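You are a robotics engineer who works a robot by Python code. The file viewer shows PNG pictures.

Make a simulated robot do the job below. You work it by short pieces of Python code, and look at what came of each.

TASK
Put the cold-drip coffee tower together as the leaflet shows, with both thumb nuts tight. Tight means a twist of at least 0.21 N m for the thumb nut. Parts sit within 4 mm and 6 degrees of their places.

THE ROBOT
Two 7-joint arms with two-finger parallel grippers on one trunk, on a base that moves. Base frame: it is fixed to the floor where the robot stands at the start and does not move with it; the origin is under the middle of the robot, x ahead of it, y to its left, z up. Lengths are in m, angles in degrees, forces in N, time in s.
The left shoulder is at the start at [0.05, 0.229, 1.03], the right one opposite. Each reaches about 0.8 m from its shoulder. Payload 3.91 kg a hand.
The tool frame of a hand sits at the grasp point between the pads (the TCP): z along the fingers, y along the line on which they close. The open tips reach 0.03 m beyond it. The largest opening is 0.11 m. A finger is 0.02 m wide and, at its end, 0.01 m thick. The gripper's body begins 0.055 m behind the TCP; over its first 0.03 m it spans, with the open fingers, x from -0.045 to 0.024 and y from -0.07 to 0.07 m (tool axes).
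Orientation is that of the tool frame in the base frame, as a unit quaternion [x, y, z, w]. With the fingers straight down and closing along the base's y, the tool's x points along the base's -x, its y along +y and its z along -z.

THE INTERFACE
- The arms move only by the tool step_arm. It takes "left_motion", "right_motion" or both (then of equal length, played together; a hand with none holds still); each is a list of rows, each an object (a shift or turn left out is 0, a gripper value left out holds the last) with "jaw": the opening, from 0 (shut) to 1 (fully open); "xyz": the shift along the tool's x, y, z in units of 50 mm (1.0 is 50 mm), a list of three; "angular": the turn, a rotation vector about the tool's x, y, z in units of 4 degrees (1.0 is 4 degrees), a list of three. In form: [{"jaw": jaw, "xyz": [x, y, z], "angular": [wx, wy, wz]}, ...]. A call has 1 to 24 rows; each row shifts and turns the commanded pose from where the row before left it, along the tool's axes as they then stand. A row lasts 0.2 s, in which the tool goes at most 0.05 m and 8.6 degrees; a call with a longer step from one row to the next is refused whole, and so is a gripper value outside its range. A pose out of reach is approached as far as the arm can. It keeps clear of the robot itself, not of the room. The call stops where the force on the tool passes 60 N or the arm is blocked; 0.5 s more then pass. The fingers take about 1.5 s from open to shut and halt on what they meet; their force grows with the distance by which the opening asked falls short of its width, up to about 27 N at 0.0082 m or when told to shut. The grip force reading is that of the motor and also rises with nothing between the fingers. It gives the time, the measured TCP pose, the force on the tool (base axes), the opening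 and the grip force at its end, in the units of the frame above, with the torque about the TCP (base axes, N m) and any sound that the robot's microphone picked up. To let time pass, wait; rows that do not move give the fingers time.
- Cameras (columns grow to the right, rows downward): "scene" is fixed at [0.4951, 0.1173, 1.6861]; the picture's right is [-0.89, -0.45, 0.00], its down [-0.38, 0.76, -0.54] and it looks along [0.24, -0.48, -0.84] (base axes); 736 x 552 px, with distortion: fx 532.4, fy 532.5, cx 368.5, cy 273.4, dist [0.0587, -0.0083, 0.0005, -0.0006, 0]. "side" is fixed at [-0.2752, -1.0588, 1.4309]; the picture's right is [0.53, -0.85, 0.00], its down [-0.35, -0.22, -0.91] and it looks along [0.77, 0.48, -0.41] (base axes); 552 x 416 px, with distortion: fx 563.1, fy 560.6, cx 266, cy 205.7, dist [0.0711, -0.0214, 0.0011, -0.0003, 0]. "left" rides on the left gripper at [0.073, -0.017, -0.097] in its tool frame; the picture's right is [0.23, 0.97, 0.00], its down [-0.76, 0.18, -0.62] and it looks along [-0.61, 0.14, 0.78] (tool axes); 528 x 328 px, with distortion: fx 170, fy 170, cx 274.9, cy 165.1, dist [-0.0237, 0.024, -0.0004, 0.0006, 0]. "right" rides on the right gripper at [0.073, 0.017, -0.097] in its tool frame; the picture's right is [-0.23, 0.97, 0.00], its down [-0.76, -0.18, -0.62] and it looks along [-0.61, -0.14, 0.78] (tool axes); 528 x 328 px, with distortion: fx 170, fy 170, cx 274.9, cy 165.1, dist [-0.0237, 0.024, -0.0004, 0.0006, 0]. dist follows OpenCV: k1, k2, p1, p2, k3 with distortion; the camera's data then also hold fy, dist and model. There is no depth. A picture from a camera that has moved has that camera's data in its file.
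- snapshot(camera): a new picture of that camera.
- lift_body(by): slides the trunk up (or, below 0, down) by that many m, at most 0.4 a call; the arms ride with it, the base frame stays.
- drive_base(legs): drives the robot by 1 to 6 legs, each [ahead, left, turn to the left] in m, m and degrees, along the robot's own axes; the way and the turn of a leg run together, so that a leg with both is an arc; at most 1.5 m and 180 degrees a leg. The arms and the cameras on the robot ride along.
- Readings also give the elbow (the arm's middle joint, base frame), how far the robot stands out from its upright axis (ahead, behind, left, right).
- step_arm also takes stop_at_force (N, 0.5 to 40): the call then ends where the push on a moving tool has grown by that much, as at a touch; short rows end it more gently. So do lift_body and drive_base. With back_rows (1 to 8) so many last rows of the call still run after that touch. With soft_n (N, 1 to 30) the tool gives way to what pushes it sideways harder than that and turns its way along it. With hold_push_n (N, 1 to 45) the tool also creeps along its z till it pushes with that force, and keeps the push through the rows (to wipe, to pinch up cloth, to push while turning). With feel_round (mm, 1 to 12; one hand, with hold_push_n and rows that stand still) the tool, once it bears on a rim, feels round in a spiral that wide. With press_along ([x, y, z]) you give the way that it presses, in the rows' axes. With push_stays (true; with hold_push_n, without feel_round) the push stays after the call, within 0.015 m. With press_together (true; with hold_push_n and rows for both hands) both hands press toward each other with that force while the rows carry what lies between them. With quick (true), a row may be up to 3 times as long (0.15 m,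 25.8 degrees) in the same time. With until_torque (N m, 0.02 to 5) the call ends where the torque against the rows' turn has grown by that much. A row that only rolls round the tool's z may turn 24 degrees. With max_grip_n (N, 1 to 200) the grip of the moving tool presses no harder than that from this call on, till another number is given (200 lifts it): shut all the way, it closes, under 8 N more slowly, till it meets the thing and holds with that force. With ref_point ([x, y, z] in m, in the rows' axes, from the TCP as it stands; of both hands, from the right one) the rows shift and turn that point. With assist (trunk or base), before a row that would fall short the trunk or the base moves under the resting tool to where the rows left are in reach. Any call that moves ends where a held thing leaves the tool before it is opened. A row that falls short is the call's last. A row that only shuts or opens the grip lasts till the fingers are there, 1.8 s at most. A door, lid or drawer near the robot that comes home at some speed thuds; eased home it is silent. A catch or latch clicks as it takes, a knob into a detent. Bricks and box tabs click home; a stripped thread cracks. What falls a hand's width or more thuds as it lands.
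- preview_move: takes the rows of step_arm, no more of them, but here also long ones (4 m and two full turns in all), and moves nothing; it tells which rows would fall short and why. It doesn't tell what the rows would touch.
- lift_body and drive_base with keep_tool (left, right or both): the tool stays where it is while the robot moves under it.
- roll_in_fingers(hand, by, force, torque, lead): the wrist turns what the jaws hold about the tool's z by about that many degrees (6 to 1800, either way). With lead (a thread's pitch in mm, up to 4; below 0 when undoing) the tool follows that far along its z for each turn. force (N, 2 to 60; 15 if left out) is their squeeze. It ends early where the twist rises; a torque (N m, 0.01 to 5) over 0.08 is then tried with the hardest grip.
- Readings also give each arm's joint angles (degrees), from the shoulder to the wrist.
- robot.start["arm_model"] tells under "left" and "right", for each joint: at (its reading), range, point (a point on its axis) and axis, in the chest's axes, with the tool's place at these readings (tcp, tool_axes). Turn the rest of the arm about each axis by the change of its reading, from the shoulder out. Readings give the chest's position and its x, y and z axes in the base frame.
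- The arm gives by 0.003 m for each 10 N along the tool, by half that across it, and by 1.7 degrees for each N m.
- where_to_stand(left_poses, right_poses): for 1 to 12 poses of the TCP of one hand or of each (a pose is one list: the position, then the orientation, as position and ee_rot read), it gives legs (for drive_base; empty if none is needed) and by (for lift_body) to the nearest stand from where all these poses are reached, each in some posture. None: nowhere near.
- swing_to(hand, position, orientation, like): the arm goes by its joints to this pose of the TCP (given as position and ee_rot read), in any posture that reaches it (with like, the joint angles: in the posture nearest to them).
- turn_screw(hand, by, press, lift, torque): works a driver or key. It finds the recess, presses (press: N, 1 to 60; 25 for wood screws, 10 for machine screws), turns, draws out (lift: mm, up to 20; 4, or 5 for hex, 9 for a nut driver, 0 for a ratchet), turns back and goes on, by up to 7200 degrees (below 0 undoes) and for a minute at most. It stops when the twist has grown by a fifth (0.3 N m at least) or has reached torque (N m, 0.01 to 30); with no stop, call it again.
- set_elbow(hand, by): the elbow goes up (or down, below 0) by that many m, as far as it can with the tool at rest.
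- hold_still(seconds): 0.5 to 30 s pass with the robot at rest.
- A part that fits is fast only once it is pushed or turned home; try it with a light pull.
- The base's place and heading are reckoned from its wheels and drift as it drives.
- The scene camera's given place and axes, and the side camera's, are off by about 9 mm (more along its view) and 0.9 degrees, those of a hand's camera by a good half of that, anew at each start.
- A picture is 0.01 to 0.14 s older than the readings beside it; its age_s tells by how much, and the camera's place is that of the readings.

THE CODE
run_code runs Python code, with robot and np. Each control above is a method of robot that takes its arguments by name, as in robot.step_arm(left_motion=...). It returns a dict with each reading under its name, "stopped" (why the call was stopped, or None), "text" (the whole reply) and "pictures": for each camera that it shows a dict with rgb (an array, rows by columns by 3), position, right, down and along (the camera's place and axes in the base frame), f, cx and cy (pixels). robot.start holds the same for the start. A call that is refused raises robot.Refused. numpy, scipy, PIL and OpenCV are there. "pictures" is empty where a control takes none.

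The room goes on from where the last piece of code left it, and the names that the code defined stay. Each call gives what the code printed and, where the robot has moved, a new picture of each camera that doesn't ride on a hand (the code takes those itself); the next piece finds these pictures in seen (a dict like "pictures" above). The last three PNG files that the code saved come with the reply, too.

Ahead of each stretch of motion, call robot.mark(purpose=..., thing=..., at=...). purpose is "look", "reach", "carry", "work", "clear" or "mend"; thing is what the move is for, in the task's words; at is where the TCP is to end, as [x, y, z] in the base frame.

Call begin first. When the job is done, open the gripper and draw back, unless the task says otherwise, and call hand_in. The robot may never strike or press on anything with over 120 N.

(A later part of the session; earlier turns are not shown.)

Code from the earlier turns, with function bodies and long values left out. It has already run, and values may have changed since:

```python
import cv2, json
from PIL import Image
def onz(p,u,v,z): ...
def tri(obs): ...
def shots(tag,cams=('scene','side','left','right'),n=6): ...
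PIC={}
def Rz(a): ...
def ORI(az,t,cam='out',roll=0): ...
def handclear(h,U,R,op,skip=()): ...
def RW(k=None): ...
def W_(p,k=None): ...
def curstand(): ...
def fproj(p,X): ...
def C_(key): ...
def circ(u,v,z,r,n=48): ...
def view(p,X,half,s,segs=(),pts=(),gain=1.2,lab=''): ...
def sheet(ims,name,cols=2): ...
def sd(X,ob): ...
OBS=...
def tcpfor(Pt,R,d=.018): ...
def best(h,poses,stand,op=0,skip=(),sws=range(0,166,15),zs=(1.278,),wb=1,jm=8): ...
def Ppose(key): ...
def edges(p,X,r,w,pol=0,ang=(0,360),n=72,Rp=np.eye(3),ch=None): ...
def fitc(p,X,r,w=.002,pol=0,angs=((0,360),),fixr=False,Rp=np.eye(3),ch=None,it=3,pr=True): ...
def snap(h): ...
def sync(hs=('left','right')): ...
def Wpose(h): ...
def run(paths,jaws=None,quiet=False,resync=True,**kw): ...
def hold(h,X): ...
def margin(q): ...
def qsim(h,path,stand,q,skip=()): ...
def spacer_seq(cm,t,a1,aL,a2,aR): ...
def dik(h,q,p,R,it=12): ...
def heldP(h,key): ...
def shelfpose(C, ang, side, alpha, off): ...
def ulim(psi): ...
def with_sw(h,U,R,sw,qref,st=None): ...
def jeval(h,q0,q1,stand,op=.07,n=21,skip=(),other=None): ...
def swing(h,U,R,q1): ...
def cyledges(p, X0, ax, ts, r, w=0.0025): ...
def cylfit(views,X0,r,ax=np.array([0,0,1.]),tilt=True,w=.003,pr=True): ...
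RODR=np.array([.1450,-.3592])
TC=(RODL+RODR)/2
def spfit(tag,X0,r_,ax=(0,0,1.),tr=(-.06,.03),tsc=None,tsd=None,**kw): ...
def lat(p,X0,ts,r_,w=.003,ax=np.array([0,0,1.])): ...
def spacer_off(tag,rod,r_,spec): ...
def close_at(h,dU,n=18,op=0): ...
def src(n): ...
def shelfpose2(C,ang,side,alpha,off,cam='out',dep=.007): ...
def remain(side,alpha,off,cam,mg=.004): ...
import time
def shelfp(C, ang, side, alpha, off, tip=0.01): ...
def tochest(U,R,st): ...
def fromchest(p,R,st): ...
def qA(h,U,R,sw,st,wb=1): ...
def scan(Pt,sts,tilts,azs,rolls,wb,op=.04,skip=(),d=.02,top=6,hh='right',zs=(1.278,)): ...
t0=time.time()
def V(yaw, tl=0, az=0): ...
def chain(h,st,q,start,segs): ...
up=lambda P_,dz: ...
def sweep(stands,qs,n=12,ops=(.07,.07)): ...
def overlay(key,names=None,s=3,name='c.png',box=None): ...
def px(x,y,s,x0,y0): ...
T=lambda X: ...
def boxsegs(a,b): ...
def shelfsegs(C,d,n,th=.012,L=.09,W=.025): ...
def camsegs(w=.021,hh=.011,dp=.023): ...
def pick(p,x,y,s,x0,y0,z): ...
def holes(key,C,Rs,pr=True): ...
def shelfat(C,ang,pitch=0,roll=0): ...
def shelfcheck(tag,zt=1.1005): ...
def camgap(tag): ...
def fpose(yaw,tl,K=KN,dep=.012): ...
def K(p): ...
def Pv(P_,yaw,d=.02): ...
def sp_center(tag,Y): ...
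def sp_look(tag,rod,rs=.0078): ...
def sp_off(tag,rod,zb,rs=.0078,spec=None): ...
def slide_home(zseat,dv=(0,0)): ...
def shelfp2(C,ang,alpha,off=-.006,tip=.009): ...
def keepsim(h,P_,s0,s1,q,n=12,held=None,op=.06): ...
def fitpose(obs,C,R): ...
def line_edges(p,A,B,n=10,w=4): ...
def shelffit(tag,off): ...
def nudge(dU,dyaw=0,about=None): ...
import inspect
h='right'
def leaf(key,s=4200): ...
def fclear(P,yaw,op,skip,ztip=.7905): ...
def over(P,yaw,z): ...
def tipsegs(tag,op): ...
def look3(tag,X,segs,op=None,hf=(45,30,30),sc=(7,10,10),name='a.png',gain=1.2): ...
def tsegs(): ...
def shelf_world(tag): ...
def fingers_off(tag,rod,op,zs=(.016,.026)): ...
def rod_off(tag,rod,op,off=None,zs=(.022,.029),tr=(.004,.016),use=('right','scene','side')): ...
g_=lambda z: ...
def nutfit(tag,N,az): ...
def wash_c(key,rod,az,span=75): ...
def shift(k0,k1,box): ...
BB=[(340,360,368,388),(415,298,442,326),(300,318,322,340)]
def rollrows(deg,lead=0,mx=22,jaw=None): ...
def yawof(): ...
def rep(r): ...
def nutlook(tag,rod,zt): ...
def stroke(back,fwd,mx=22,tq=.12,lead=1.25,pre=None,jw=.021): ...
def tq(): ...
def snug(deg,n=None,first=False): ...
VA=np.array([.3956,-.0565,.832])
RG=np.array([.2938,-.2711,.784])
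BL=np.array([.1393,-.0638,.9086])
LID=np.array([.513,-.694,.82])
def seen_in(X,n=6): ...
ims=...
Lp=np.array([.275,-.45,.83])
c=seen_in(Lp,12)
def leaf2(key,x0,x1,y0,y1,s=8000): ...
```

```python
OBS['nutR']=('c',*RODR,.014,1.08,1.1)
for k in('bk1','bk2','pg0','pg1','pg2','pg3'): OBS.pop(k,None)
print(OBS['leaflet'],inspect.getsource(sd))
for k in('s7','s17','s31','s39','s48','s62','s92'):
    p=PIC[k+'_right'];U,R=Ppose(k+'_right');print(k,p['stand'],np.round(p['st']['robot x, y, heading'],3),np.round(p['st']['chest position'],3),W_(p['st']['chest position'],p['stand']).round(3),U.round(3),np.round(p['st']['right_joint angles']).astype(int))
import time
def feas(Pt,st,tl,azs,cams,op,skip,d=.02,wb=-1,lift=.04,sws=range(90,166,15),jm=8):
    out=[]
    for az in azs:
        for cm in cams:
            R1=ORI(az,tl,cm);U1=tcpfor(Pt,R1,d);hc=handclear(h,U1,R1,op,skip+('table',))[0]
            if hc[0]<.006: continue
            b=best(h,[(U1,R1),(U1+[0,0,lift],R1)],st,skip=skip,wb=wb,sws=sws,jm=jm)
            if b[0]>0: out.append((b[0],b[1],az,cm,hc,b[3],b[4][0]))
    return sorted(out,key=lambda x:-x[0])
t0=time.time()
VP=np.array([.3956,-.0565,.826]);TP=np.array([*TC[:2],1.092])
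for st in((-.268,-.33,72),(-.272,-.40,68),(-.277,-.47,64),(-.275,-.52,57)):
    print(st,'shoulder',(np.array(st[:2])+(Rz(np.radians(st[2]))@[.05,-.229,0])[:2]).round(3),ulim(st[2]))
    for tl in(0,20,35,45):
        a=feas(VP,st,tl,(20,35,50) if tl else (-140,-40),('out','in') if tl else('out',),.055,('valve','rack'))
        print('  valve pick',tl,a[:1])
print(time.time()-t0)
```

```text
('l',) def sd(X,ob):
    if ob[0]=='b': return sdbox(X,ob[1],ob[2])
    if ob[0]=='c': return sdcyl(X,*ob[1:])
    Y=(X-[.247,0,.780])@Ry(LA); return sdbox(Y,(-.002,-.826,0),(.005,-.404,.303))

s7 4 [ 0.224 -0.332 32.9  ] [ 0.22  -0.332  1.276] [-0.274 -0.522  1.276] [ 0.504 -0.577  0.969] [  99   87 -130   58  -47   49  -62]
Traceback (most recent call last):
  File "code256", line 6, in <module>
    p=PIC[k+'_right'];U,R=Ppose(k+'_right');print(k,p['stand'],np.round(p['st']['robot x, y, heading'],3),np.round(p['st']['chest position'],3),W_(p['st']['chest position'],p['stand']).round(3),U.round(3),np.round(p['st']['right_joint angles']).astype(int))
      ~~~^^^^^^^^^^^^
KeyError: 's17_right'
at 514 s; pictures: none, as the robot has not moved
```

```python
for k in('s7_right','s17_left','s31_right','s39_right','s48_right','s62_right','s92_right'):
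    p=PIC[k];U,R=Ppose(k);hh=p['cam'];Rc=RW(p['stand'])@np.array(p['st']['chest axes']).T;print(k,p['stand'],W_(p['st']['chest position'],p['stand']).round(3),round(np.degrees(np.arctan2(Rc[1,0],Rc[0,0])),1),U.round(3),np.round(p['st'][hh+'_joint angles']).astype(int),np.round(p['st']['left_joint angles']).astype(int))
def feas(Pt,st,tl,azs,cams,op,skip,d=.02,wb=-1,lift=.04,sws=range(90,166,15),jm=8):
    out=[]
    for az in azs:
        for cm in cams:
            R1=ORI(az,tl,cm);U1=tcpfor(Pt,R1,d);hc=handclear(h,U1,R1,op,skip+('table',))[0]
            if hc[0]<.006: continue
            b=best(h,[(U1,R1),(U1+[0,0,lift],R1)],st,skip=skip,wb=wb,sws=sws,jm=jm)
            if b[0]>0: out.append((b[0],b[1],az,cm,hc,b[3],b[4][0]))
    return sorted(out,key=lambda x:-x[0])
t0=time.time()
VP=np.array([.3956,-.0565,.826]);TP=np.array([*TC[:2],1.092])
for st in((-.268,-.33,72),(-.272,-.40,68),(-.277,-.47,64),(-.275,-.52,57)):
    print(st,'shoulder',(np.array(st[:2])+(Rz(np.radians(st[2]))@[.05,-.229,0])[:2]).round(3),round(ulim(st[2]),3))
    for tl in(0,20,35,45):
        a=feas(VP,st,tl,(20,35,50) if tl else (-140,-40),('out','in') if tl else('out',),.055,('valve','rack'))
        print('  valve pick',tl,a[:1])
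print(time.time()-t0)
```

```text
s7_right 4 [-0.274 -0.522  1.276] 56.9 [ 0.504 -0.577  0.969] [  99   87 -130   58  -47   49  -62] [ 111    8  -78   71  -74  110 -112]
s17_left 5 [-0.201 -0.559  1.277] -0.1 [ 0.314 -0.056  0.853] [  66   47  -97   39  -80   61 -129] [  66   47  -97   39  -80   61 -129]
s31_right 7 [-0.441 -0.41   1.278] 10.1 [ 0.135 -0.221  0.897] [ 57  -7 -98  51  -3 -54  96] [  63   93 -120  134 -148   44   56]
s39_right 8 [-0.276 -0.468  1.277] 64.5 [ 0.385 -0.257  0.821] [  69   52 -114   49  109  -51  -38] [  63   93 -119  134 -148   44   56]
s48_right 8 [-0.275 -0.468  1.274] 64.5 [ 0.226 -0.063  0.959] [  87   33 -111   60   99  -69   48] [  63   93 -119  134 -148   45   55]
s62_right 8 [-0.276 -0.468  1.281] 64.5 [ 0.143 -0.289  1.028] [ 103   75 -118  131   76  -75   85] [  63   92 -120  133 -149   44   56]
s92_right 10 [-0.266 -0.395  1.276] 70.7 [ 0.466 -0.25   0.82 ] [  60   62 -112   37  124  -51  -59] [  66   93 -122  134 -148   45   55]
(-0.268, -0.33, 72) shoulder [-0.035 -0.353] -0.264
  valve pick 0 [(0.031, 'fridge', -140, 'out', (0.022, 'fridge'), 105, [58, 56, -86, 47, 93, -61, 21])]
  valve pick 20 [(0.082, 'fridge', 50, 'out', (0.034, 'fridge'), 120, [66, 68, -108, 71, 79, -32, -144])]
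  valve pick 35 [(0.083, 'nutR', 50, 'out', (0.047, 'fridge'), 120, [54, 72, -98, 79, 35, -23, -105])]
  valve pick 45 [(0.072, 'nutR', 50, 'out', (0.047, 'fridge'), 120, [41, 73, -89, 82, -1, -24, -74])]
(-0.272, -0.4, 68) shoulder [-0.041 -0.439] -0.269
  valve pick 0 []
  valve pick 20 [(0.077, 'nutR', 50, 'out', (0.034, 'fridge'), 135, [78, 45, -132, 50, 111, -29, -158])]
  valve pick 35 [(0.063, 'nutR', 50, 'out', (0.047, 'fridge'), 120, [68, 54, -112, 63, 52, -22, -115])]
  valve pick 45 [(0.069, 'shU', 50, 'out', (0.047, 'fridge'), 135, [75, 52, -132, 67, 4, -21, -57])]
(-0.277, -0.47, 64) shoulder [-0.049 -0.525] -0.273
  valve pick 0 []
  valve pick 20 []
  valve pick 35 [(0.015, 'nutR', 50, 'out', (0.047, 'fridge'), 135, [72, 29, -130, 33, 105, -18, -150])]
  valve pick 45 [(0.013, 'nutR', 50, 'out', (0.047, 'fridge'), 120, [66, 35, -114, 42, 42, -16, -102])]
(-0.275, -0.52, 57) shoulder [-0.056 -0.603] -0.277
  valve pick 0 []
  valve pick 20 []
  valve pick 35 []
  valve pick 45 []
1.564648151397705
at 514 s; pictures: none, as the robot has not moved
```

```python
RGP=np.array([.2938,-.2711,.790]);BLP=np.array([.1393,-.0638,.901]);LDP=np.array([.513,-.694,.815])
tasks={'valve':(VP,np.array([*TC[:2],1.092]),.055,('valve','rack'),(0,10,20,30)),
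 'ring':(RGP,np.array([*TC[:2],1.108]),.042,(),(0,10)),
 'blue':(BLP,np.array([*TC[:2],1.20]),.058,('blue',),(0,15,30)),
 'lid':(LDP,np.array([*TC[:2],1.232]),.03,('lid',),(0,15,30,45))}
def evalst(st,names=None,wb=-1,pr=True,zs=None):
    res={}
    for nm,(A_,B_1,op,sk,tls) in tasks.items():
        if names and nm not in names: continue
        bb=(-1,)
        for tl in tls:
            for cm in(('out','in') if tl else('out',)):
                a=feas(A_,st,tl,range(-180,180,30),(cm,),op,sk,wb=wb,sws=range(75,166,15))
                if not a: continue
                b=feas(B_1,st,tl,range(-180,180,30),(cm,),op,sk+('shU','nutL','nutR','rodL','rodR'),wb=wb,lift=.035,sws=range(75,166,15))
                sc_=min(a[0][0],b[0][0] if b else -.5)
                if sc_>bb[0]: bb=(sc_,tl,cm,a[0],b[0] if b else None)
        res[nm]=bb
        if pr: print('   ',nm,bb)
    return res
t0=time.time()
for st in((-.272,-.40,68),(-.274,-.435,66),(-.277,-.47,64)):
    print(st,'shoulder',(np.array(st[:2])+(Rz(np.radians(st[2]))@[.05,-.229,0])[:2]).round(3));evalst(st);print(time.time()-t0)
```

```text
(-0.272, -0.4, 68) shoulder [-0.041 -0.439]
    valve (0.075, 20, 'in', (0.075, 'nutR', 60, 'in', (0.052, 'fridge'), 135, [78, 45, -131, 48, 120, -28, 3]), (0.199, 'leaflet', -120, 'in', (0.043, 'amberT'), 90, [105, 86, -103, 127, 107, -104, -129]))
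    ring (0.082, 10, 'out', (0.082, 'shU', -120, 'out', (0.022, 'bat'), 120, [59, 69, -104, 80, 90, -55, 19]), (0.17, 'leaflet', -180, 'out', (0.041, 'yeL'), 75, [-35, 78, 49, 135, 102, -104, 107]))
    blue (-0.5, 0, 'out', (0.039, 'fridge', -180, 'out', (0.029, 'fridge'), 105, [82, 47, -110, 93, 83, -65, 116]), None)
    lid (-1,)
4.898499965667725
(-0.274, -0.435, 66) shoulder [-0.044 -0.482]
    valve (0.053, 30, 'in', (0.053, 'nutR', 60, 'in', (0.051, 'fridge'), 135, [75, 40, -131, 45, 118, -18, 6]), (0.191, 'leaflet', -150, 'in', (0.03, 'yeR'), 90, [88, 80, -89, 112, 118, -100, -109]))
    ring (0.079, 10, 'out', (0.079, 'shU', -120, 'out', (0.022, 'bat'), 120, [66, 61, -111, 73, 95, -56, 18]), (0.212, 'leaflet', -150, 'out', (0.041, 'yeL'), 90, [120, 83, -113, 127, 106, -95, 80]))
    blue (0.049, 15, 'out', (0.049, 'nutL', 150, 'out', (0.019, 'fridge'), 120, [92, 41, -127, 82, 113, -45, 125]), (0.24, 'fridge', -150, 'out', (0.121, 'yeL'), 90, [147, 77, -128, 118, 124, -104, 78]))
    lid (-1,)
9.872166395187378
(-0.277, -0.47, 64) shoulder [-0.049 -0.525]
    valve (-1,)
    ring (0.076, 10, 'out', (0.076, 'shU', -150, 'out', (0.03, 'bat'), 120, [68, 53, -113, 63, 105, -56, 39]), (0.239, 'self', -150, 'out', (0.041, 'yeL'), 105, [137, 68, -137, 119, 113, -82, 76]))
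    blue (0.045, 15, 'out', (0.045, 'fridge', -180, 'out', (0.029, 'fridge'), 120, [87, 27, -123, 59, 124, -60, 84]), (0.253, 'self', -180, 'out', (0.12, 'yeL'), 90, [133, 74, -115, 114, 122, -97, 106]))
    lid (-1,)
13.390256881713867
at 514 s; pictures: none, as the robot has not moved
```

```python
OBS['lid']=('c',.513,-.694,.026,.78,.825)
t0=time.time()
for psi in(57,66,76,86):
    for v in(-.48,-.52,-.56):
        st=(round(ulim(psi)-.004,3),v,psi);S=(np.array(st[:2])+(Rz(np.radians(st[2]))@[.05,-.229,0])[:2]).round(3)
        o=[]
        for wb in(-1,1):
            bb=[]
            for tl in(0,12,24,36):
                for cm in(('out','in') if tl else('out',)):
                    a=feas(LDP,st,tl,range(-120,121,20) if tl else (-90,90,-120,120,180),(cm,),.03,('lid',),wb=wb,sws=range(75,181,15),jm=6)
                    if a: bb.append((min(a[0][0],a[0][4][0]+.01),tl,a[0]))
            o.append(max(bb,key=lambda x:x[0]) if bb else None)
        print(st,S,'\n    B',o[0],'\n    A',o[1])
print(time.time()-t0)
```

```text
(np.float64(-0.281), -0.48, 57) [-0.062 -0.563] 
    B None 
    A None
(np.float64(-0.281), -0.52, 57) [-0.062 -0.603] 
    B None 
    A None
(np.float64(-0.281), -0.56, 57) [-0.062 -0.643] 
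    B None 
    A None
(np.float64(-0.275), -0.48, 66) [-0.045 -0.527] 
    B None 
    A None
(np.float64(-0.275), -0.52, 66) [-0.045 -0.567] 
    B None 
    A None
(np.float64(-0.275), -0.56, 66) [-0.045 -0.607] 
    B (0.002, 12, (0.002, 'leaflet', -60, 'out', (0.012, 'wall'), 150, [42, 74, -106, 32, 129, -47, -105])) 
    A (0.002, 12, (0.002, 'leaflet', -60, 'out', (0.012, 'wall'), 150, [42, 74, -106, 32, -51, 47, 75]))
(np.float64(-0.261), -0.48, 76) [-0.027 -0.487] 
    B None 
    A None
(np.float64(-0.261), -0.52, 76) [-0.027 -0.527] 
    B (0.008, 12, (0.008, 'leaflet', -80, 'out', (0.008, 'wall'), 165, [-10, 77, -66, 25, 148, -49, -100])) 
    A (0.01, 12, (0.01, 'leaflet', -80, 'out', (0.008, 'wall'), 180, [4, 77, -94, 25, -15, 48, 76]))
(np.float64(-0.261), -0.56, 76) [-0.027 -0.567] 
    B (0.014, 12, (0.014, 'leaflet', -80, 'out', (0.008, 'wall'), 165, [5, 80, -81, 32, 146, -47, -93])) 
    A (0.014, 12, (0.014, 'leaflet', -80, 'out', (0.008, 'wall'), 165, [5, 80, -81, 32, -34, 47, 87]))
(np.float64(-0.24), -0.48, 86) [-0.008 -0.446] 
    B None 
    A None
(np.float64(-0.24), -0.52, 86) [-0.008 -0.486] 
    B None 
    A None
(np.float64(-0.24), -0.56, 86) [-0.008 -0.526] 
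    B None 
    A None
18.128233909606934
at 514 s; pictures: none, as the robot has not moved
```

```python
Lsg=[np.array([[.247,-.404,.78],[.396,-.404,1.043],[.396,-.826,1.043],[.247,-.826,.78],[.247,-.404,.78]]),circ(.513,-.694,.79,.026),circ(.513,-.694,.82,.008),np.array([[.581,-.87,.78],[.581,-.3,.78]])]
def dens(s,n=8): return np.vstack([a+(b-a)*np.linspace(0,1,n)[:,None] for a,b in zip(s[:-1],s[1:])]) if len(s)<10 else s
def full(key,segs,s=2,gain=1.4):
    p=C_(key);im=cv2.resize(p['rgb'],None,fx=s,fy=s,interpolation=cv2.INTER_CUBIC);im=np.clip(255*(im/255.)**(1/gain),0,255).astype(np.uint8)
    for sg in segs:
        sg=dens(sg,40)
        for X_,w in zip(sg,fproj(p,sg)):
            d=X_-p['position']
            if d@p['along']/np.linalg.norm(d)>.4: cv2.circle(im,(int((w[0]+.5)*s),int((w[1]+.5)*s)),1,(255,0,255),-1)
    cv2.putText(im,key,(3,14),0,.5,(0,255,0),1);return im
sheet([full(k,Lsg,1.8) for k in('s6_right','s7_right','s8_right','s9_right','s58_right','s57_right')],'a.png',2)
print([ (k,Ppose(k+'_right')[0].round(3)) for k in('s5','s6','s7','s8','s9','s10','s11','s54','s55','s56','s57','s58')])
```

```text
[('s5', array([ 0.418, -0.562,  1.198])), ('s6', array([ 0.419, -0.569,  1.2  ])), ('s7', array([ 0.504, -0.577,  0.969])), ('s8', array([ 0.507, -0.577,  0.918])), ('s9', array([ 0.51 , -0.577,  0.887])), ('s10', array([ 0.509, -0.577,  0.888])), ('s11', array([ 0.134, -0.288,  1.138])), ('s54', array([ 0.514, -0.463,  0.853])), ('s55', array([ 0.514, -0.462,  0.853])), ('s56', array([ 0.461, -0.347,  1.036])), ('s57', array([ 0.512, -0.428,  0.887])), ('s58', array([ 0.517, -0.428,  0.851]))]
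at 514 s; pictures: a.png
```

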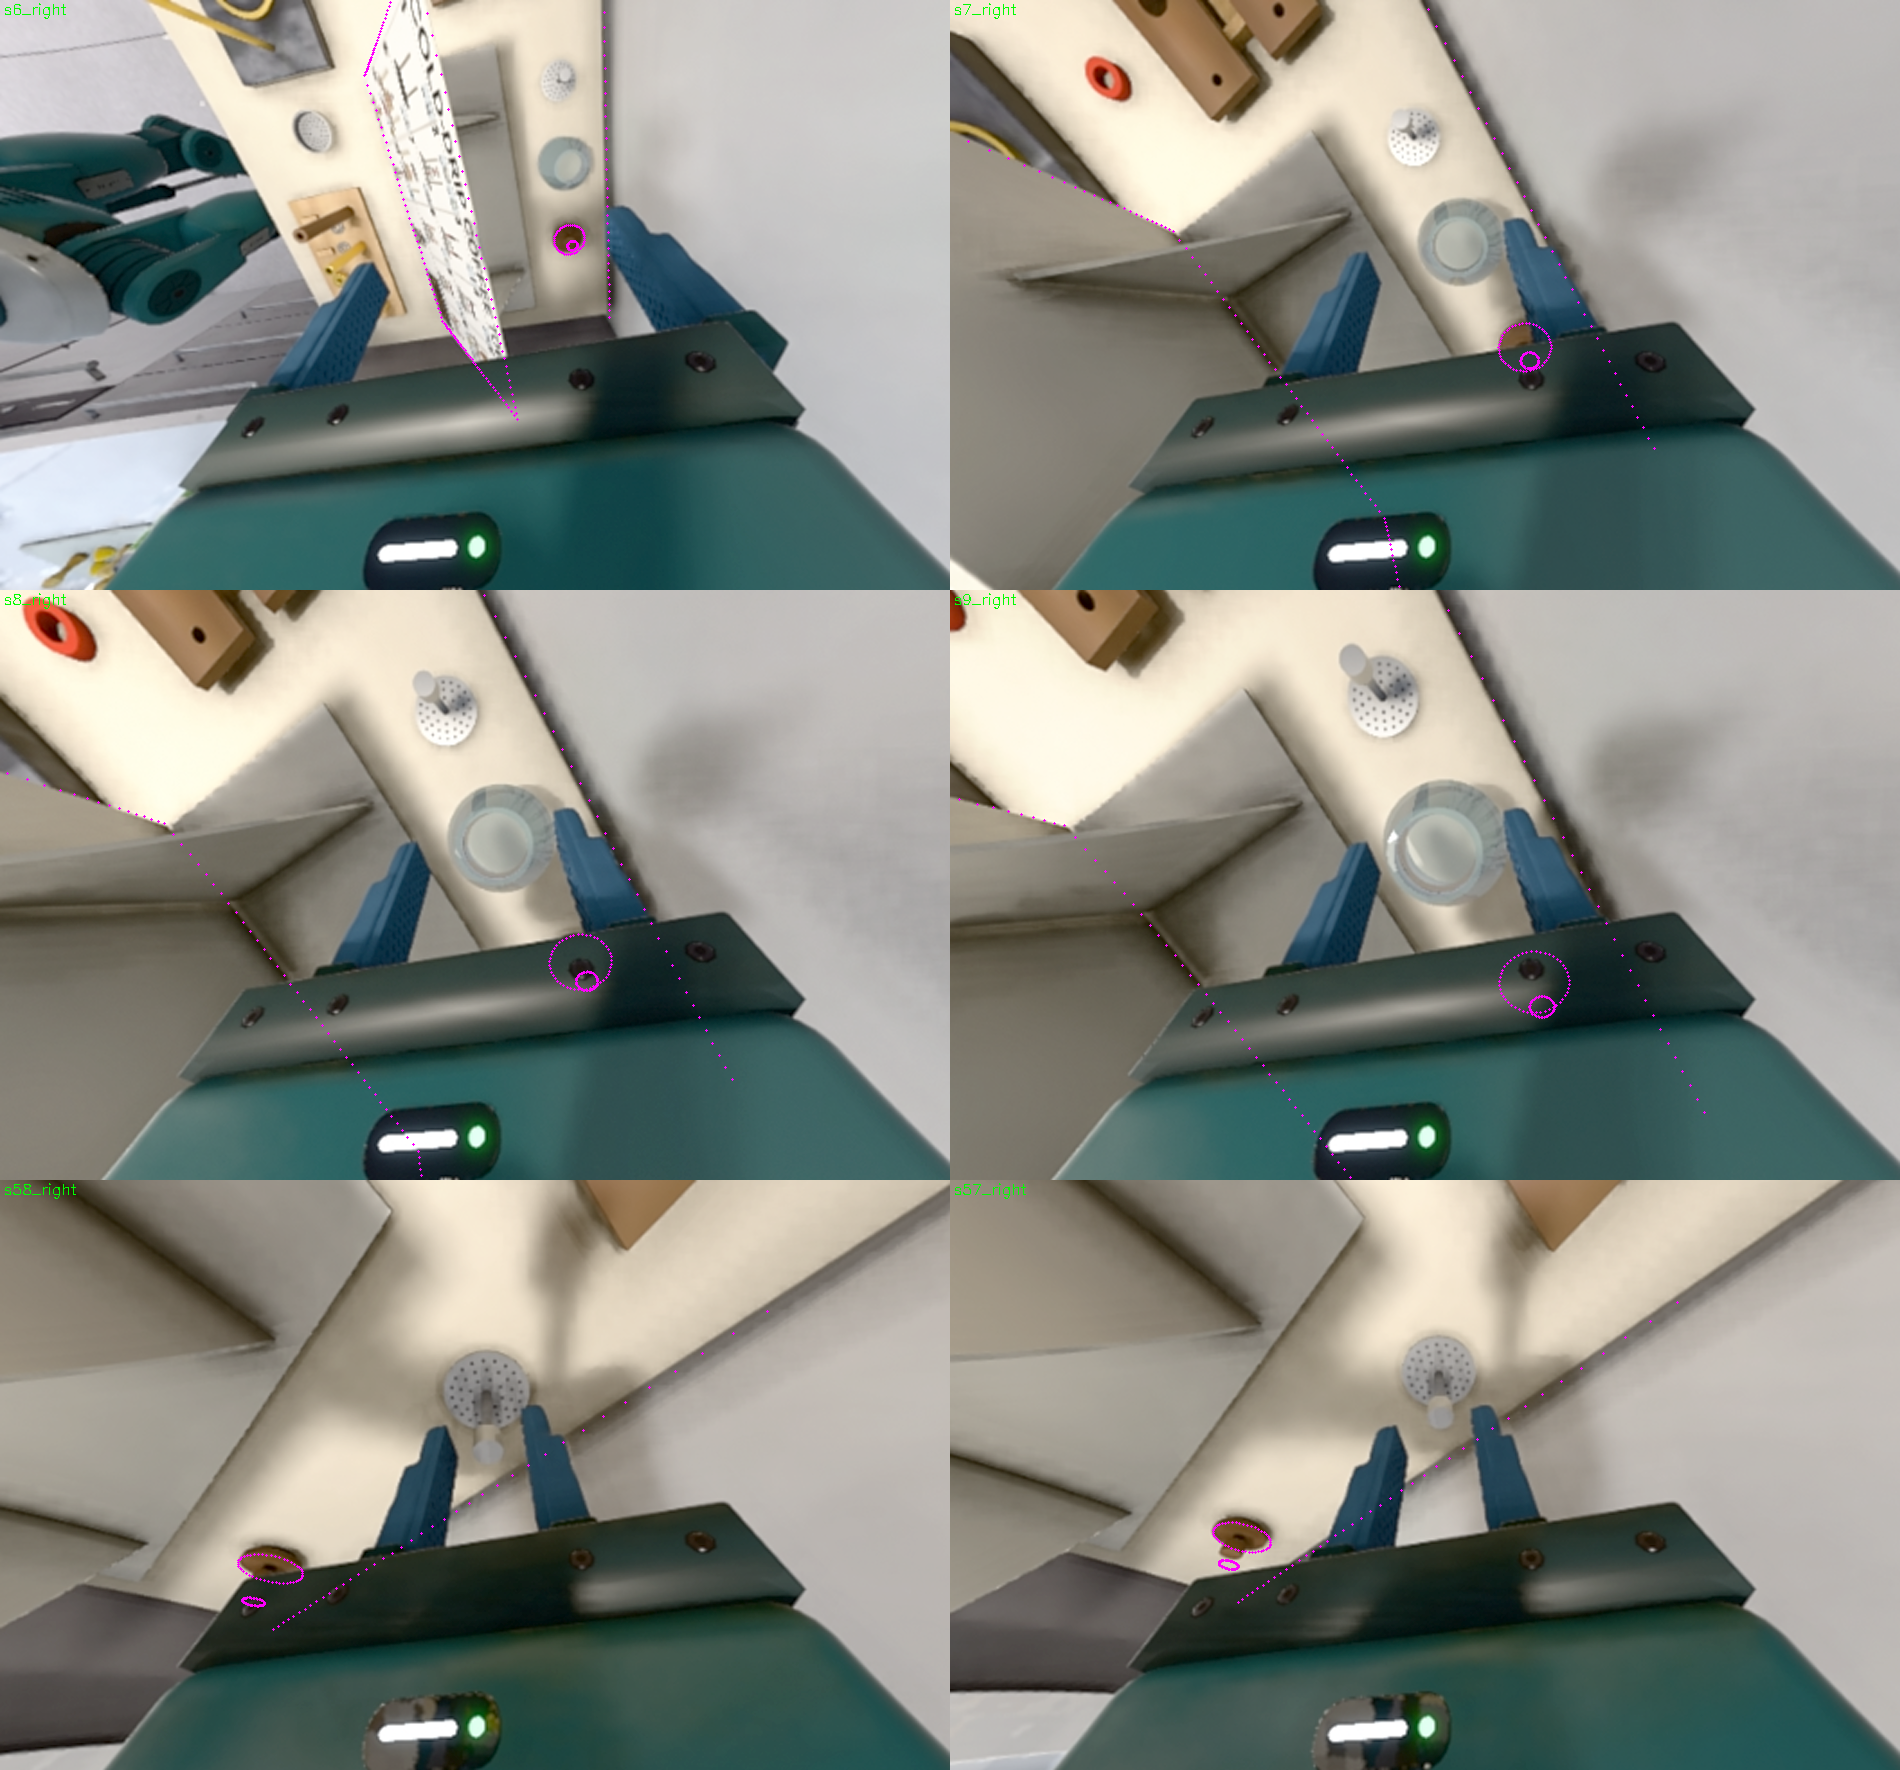

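```python
ks=[c[1] for c in seen_in(np.array([.513,-.694,.8]),30)];print(ks)
sg=[circ(.513,-.694,.79,.026),circ(.513,-.694,.808,.008)]
ims=[view(C_(k),[.513,-.694,.797],hf,sc,sg,gain=1.7) for k,hf,sc in(('s57_right',24,12),('s56_right',18,16),('s6_right',18,16),('s5_right',18,16),('s136_side',18,16),('s55_right',24,12))]
sheet(ims,'a.png',3)
p7,p8,p58,p57=[C_(k+'_right') for k in('s7','s8','s58','s57')]
f_=lambda x,y,c,r_:((x-950*c)/1.8-.5,(y-590*r_)/1.8-.5)
print('foot corner',tri([(p7,*f_(1312,130,1,0)),(p8,*f_(325,703,0,1)),(p58,*f_(391,1213,0,2)),(p57,*f_(1364,1218,1,2))]))
print('gusset1 toe',tri([(p7,*f_(1352,212,1,0)),(p8,*f_(372,803,0,1)),(p58,*f_(275,1338,0,2)),(p57,*f_(1261,1323,1,2))]))
print('gusset2 toe',tri([(p58,*f_(147,1545,0,2)),(p57,*f_(1135,1511,1,2)),(C_('s6_right'),*f_(525,270,0,0))]))
print('gusset1 top',onz(p7,*f_(1012,280,1,0),.95),onz(p7,*f_(1012,280,1,0),.97),onz(p7,*f_(1012,280,1,0),.93))
```

```text
['s7_right', 's53_right', 's58_right', 's59_right', 's72_right', 's73_right', 's32_right', 's33_right', 's26_right', 's27_right', 's56_right', 's81_right', 's4_right', 's6_right', 's5_right', 's25_right', 's15_right', 's3_right', 's88_right', 's65_right', 's112_right', 's36_right', 's52_right', 's62_right', 's63_right', 's111_right', 's110_right', 's51_right', 's31_right', 's35_right']
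foot corner (array([ 0.4377, -0.406 ,  0.7786]), [0.5, 0.4, 0.6, 1.0])
gusset1 toe (array([ 0.4273, -0.4885,  0.7789]), [1.8, 1.3, 0.9, 1.1])
gusset2 toe (array([ 0.4291, -0.7407,  0.7792]), [0.9, 1.0, 0.3])
gusset1 top [ 0.3151 -0.4683  0.95  ] [ 0.3469 -0.4819  0.97  ] [ 0.2834 -0.4546  0.93  ]
at 514 s; pictures: a.png
```

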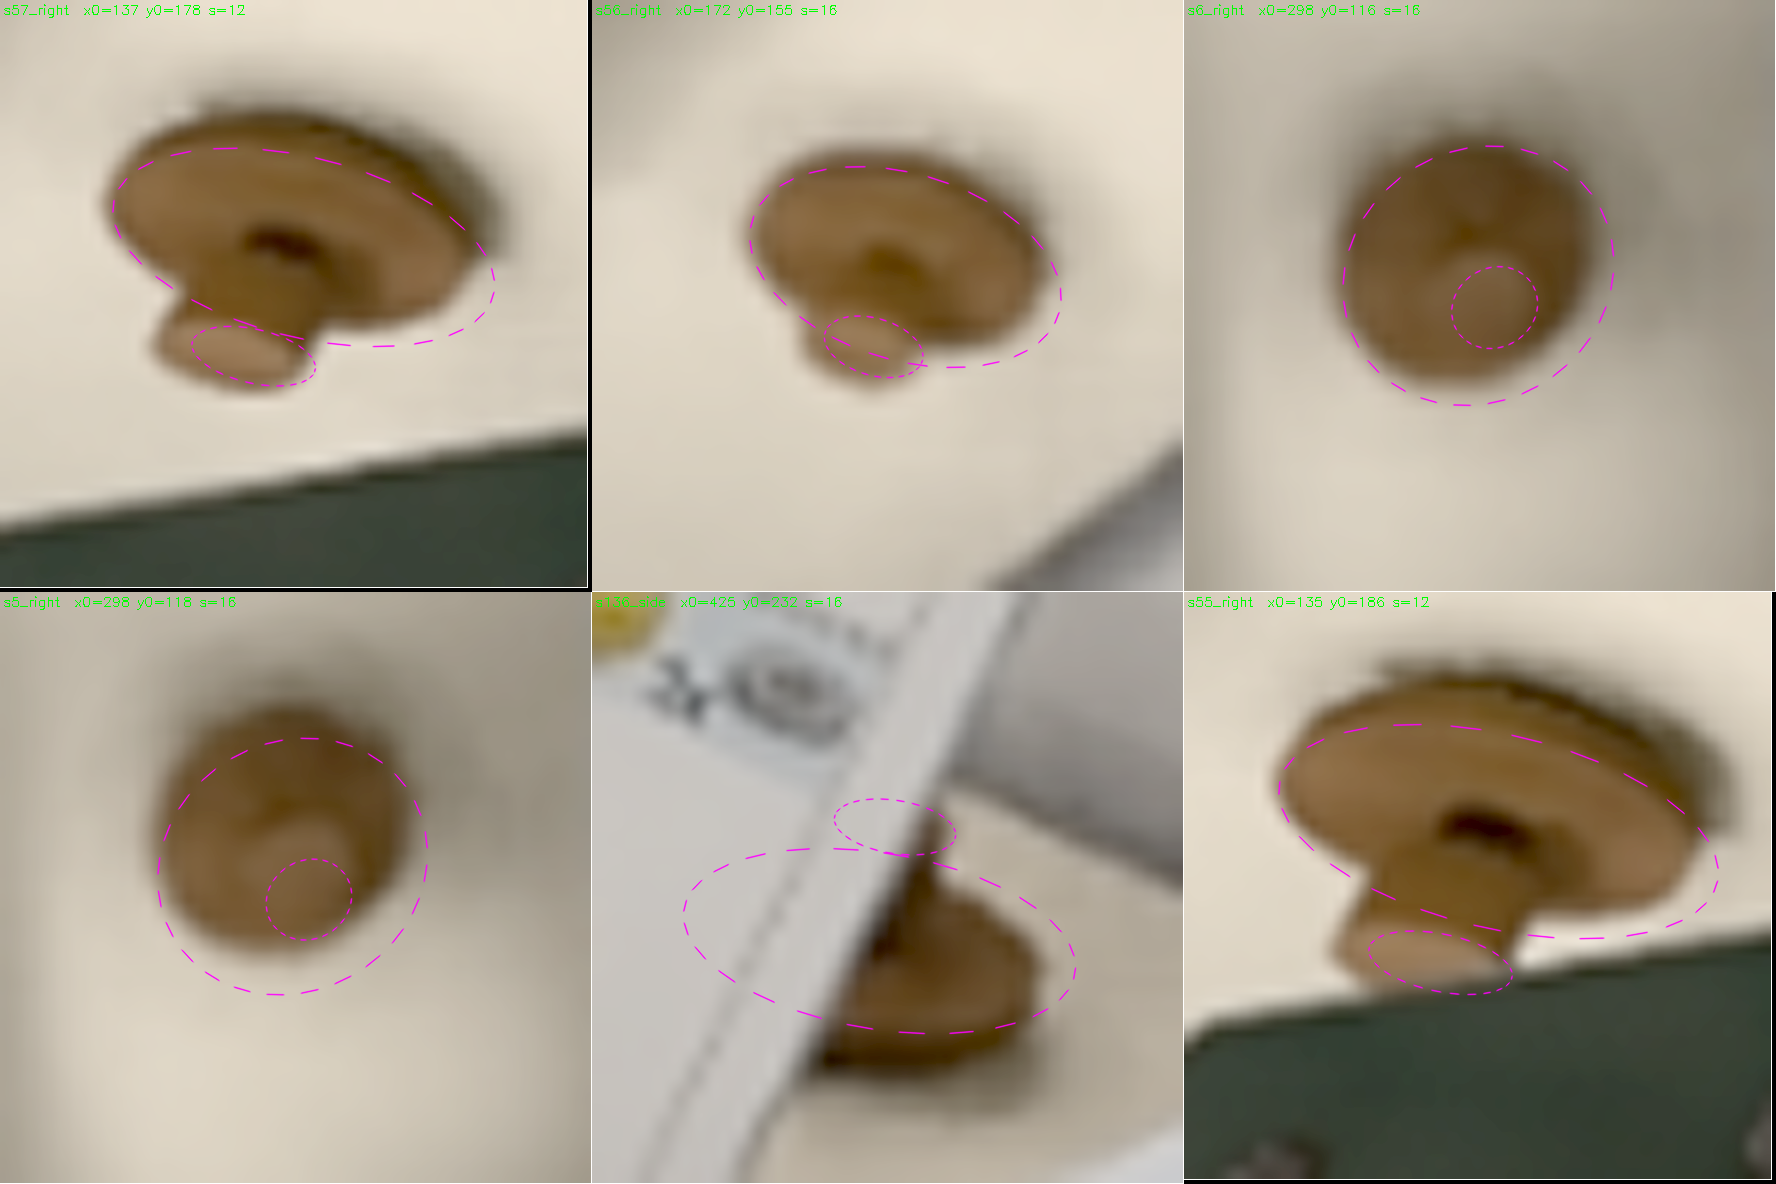

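```python
shots('s139',n=8)
Image.fromarray(full('s139_left',[],3,1.6)).save('a.png')
st=curstand();Rb=Rz(np.radians(st[2]))
def bodyring(z,pts): return np.array([np.array([st[0],st[1],z])+Rb@[x,y,0] for x,y in pts])
sg=[np.array([[0,-.87,z],[0,.01,z]]) for z in(0,.78)]+[bodyring(z,[(.16,-.22),(.16,.22),(-.16,.22),(-.16,-.22),(.16,-.22)]) for z in(.2,)]+[circ(st[0],st[1],0,.295)]
Image.fromarray(full('s139_scene',sg,2.2,1.7)).save('b.png')
Image.fromarray(full('s0_side',[],2.5,1.7)).save('c.png')
print(robot.start['text'][:3000])
```

```text
time_s: 0.0
left_position: [0.4612, -0.0003, 1.0547]
left_ee_rot: [0.0, 1.0, 0.0, 0.0]
left_force: [0.0, 0.1, 0.6]
left_ft_torque: [-0.03, 0.05, 0.01]
left_gripper_width: 0.1102
left_gripper_force: 0.0
left_joint angles: [110.2, 8.2, -78.3, 71.8, -74.6, 109.4, -111.7]
left_elbow: [0.339, 0.2565, 1.1407]
right_position: [0.3774, -0.3053, 1.0945]
right_ee_rot: [0.0, 1.0, 0.0, 0.0]
right_force: [-0.4, -0.7, 0.5]
right_ft_torque: [-0.03, -0.02, -0.01]
right_gripper_width: 0.1099
right_gripper_force: 0.0
right_joint angles: [-14.3, 131.9, 37.1, 100.3, -46.8, 96.7, -147.7]
right_elbow: [0.1196, -0.4519, 1.2359]
trunk travel left (down, up): [-0.25, 0.253]
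robot x, y, heading: [-0.0003, -0.0015, -0.0]
stands out: [0.506, 0.295, 0.32, 0.526]
chest position: [-0.0005, 0.0008, 1.0295]
chest axes: [[1.0, 0.0, 0.0], [0.0, 1.0, 0.0], [0.0, 0.0, 1.0]]
at 514 s; pictures: a.png, b.png, c.png
```

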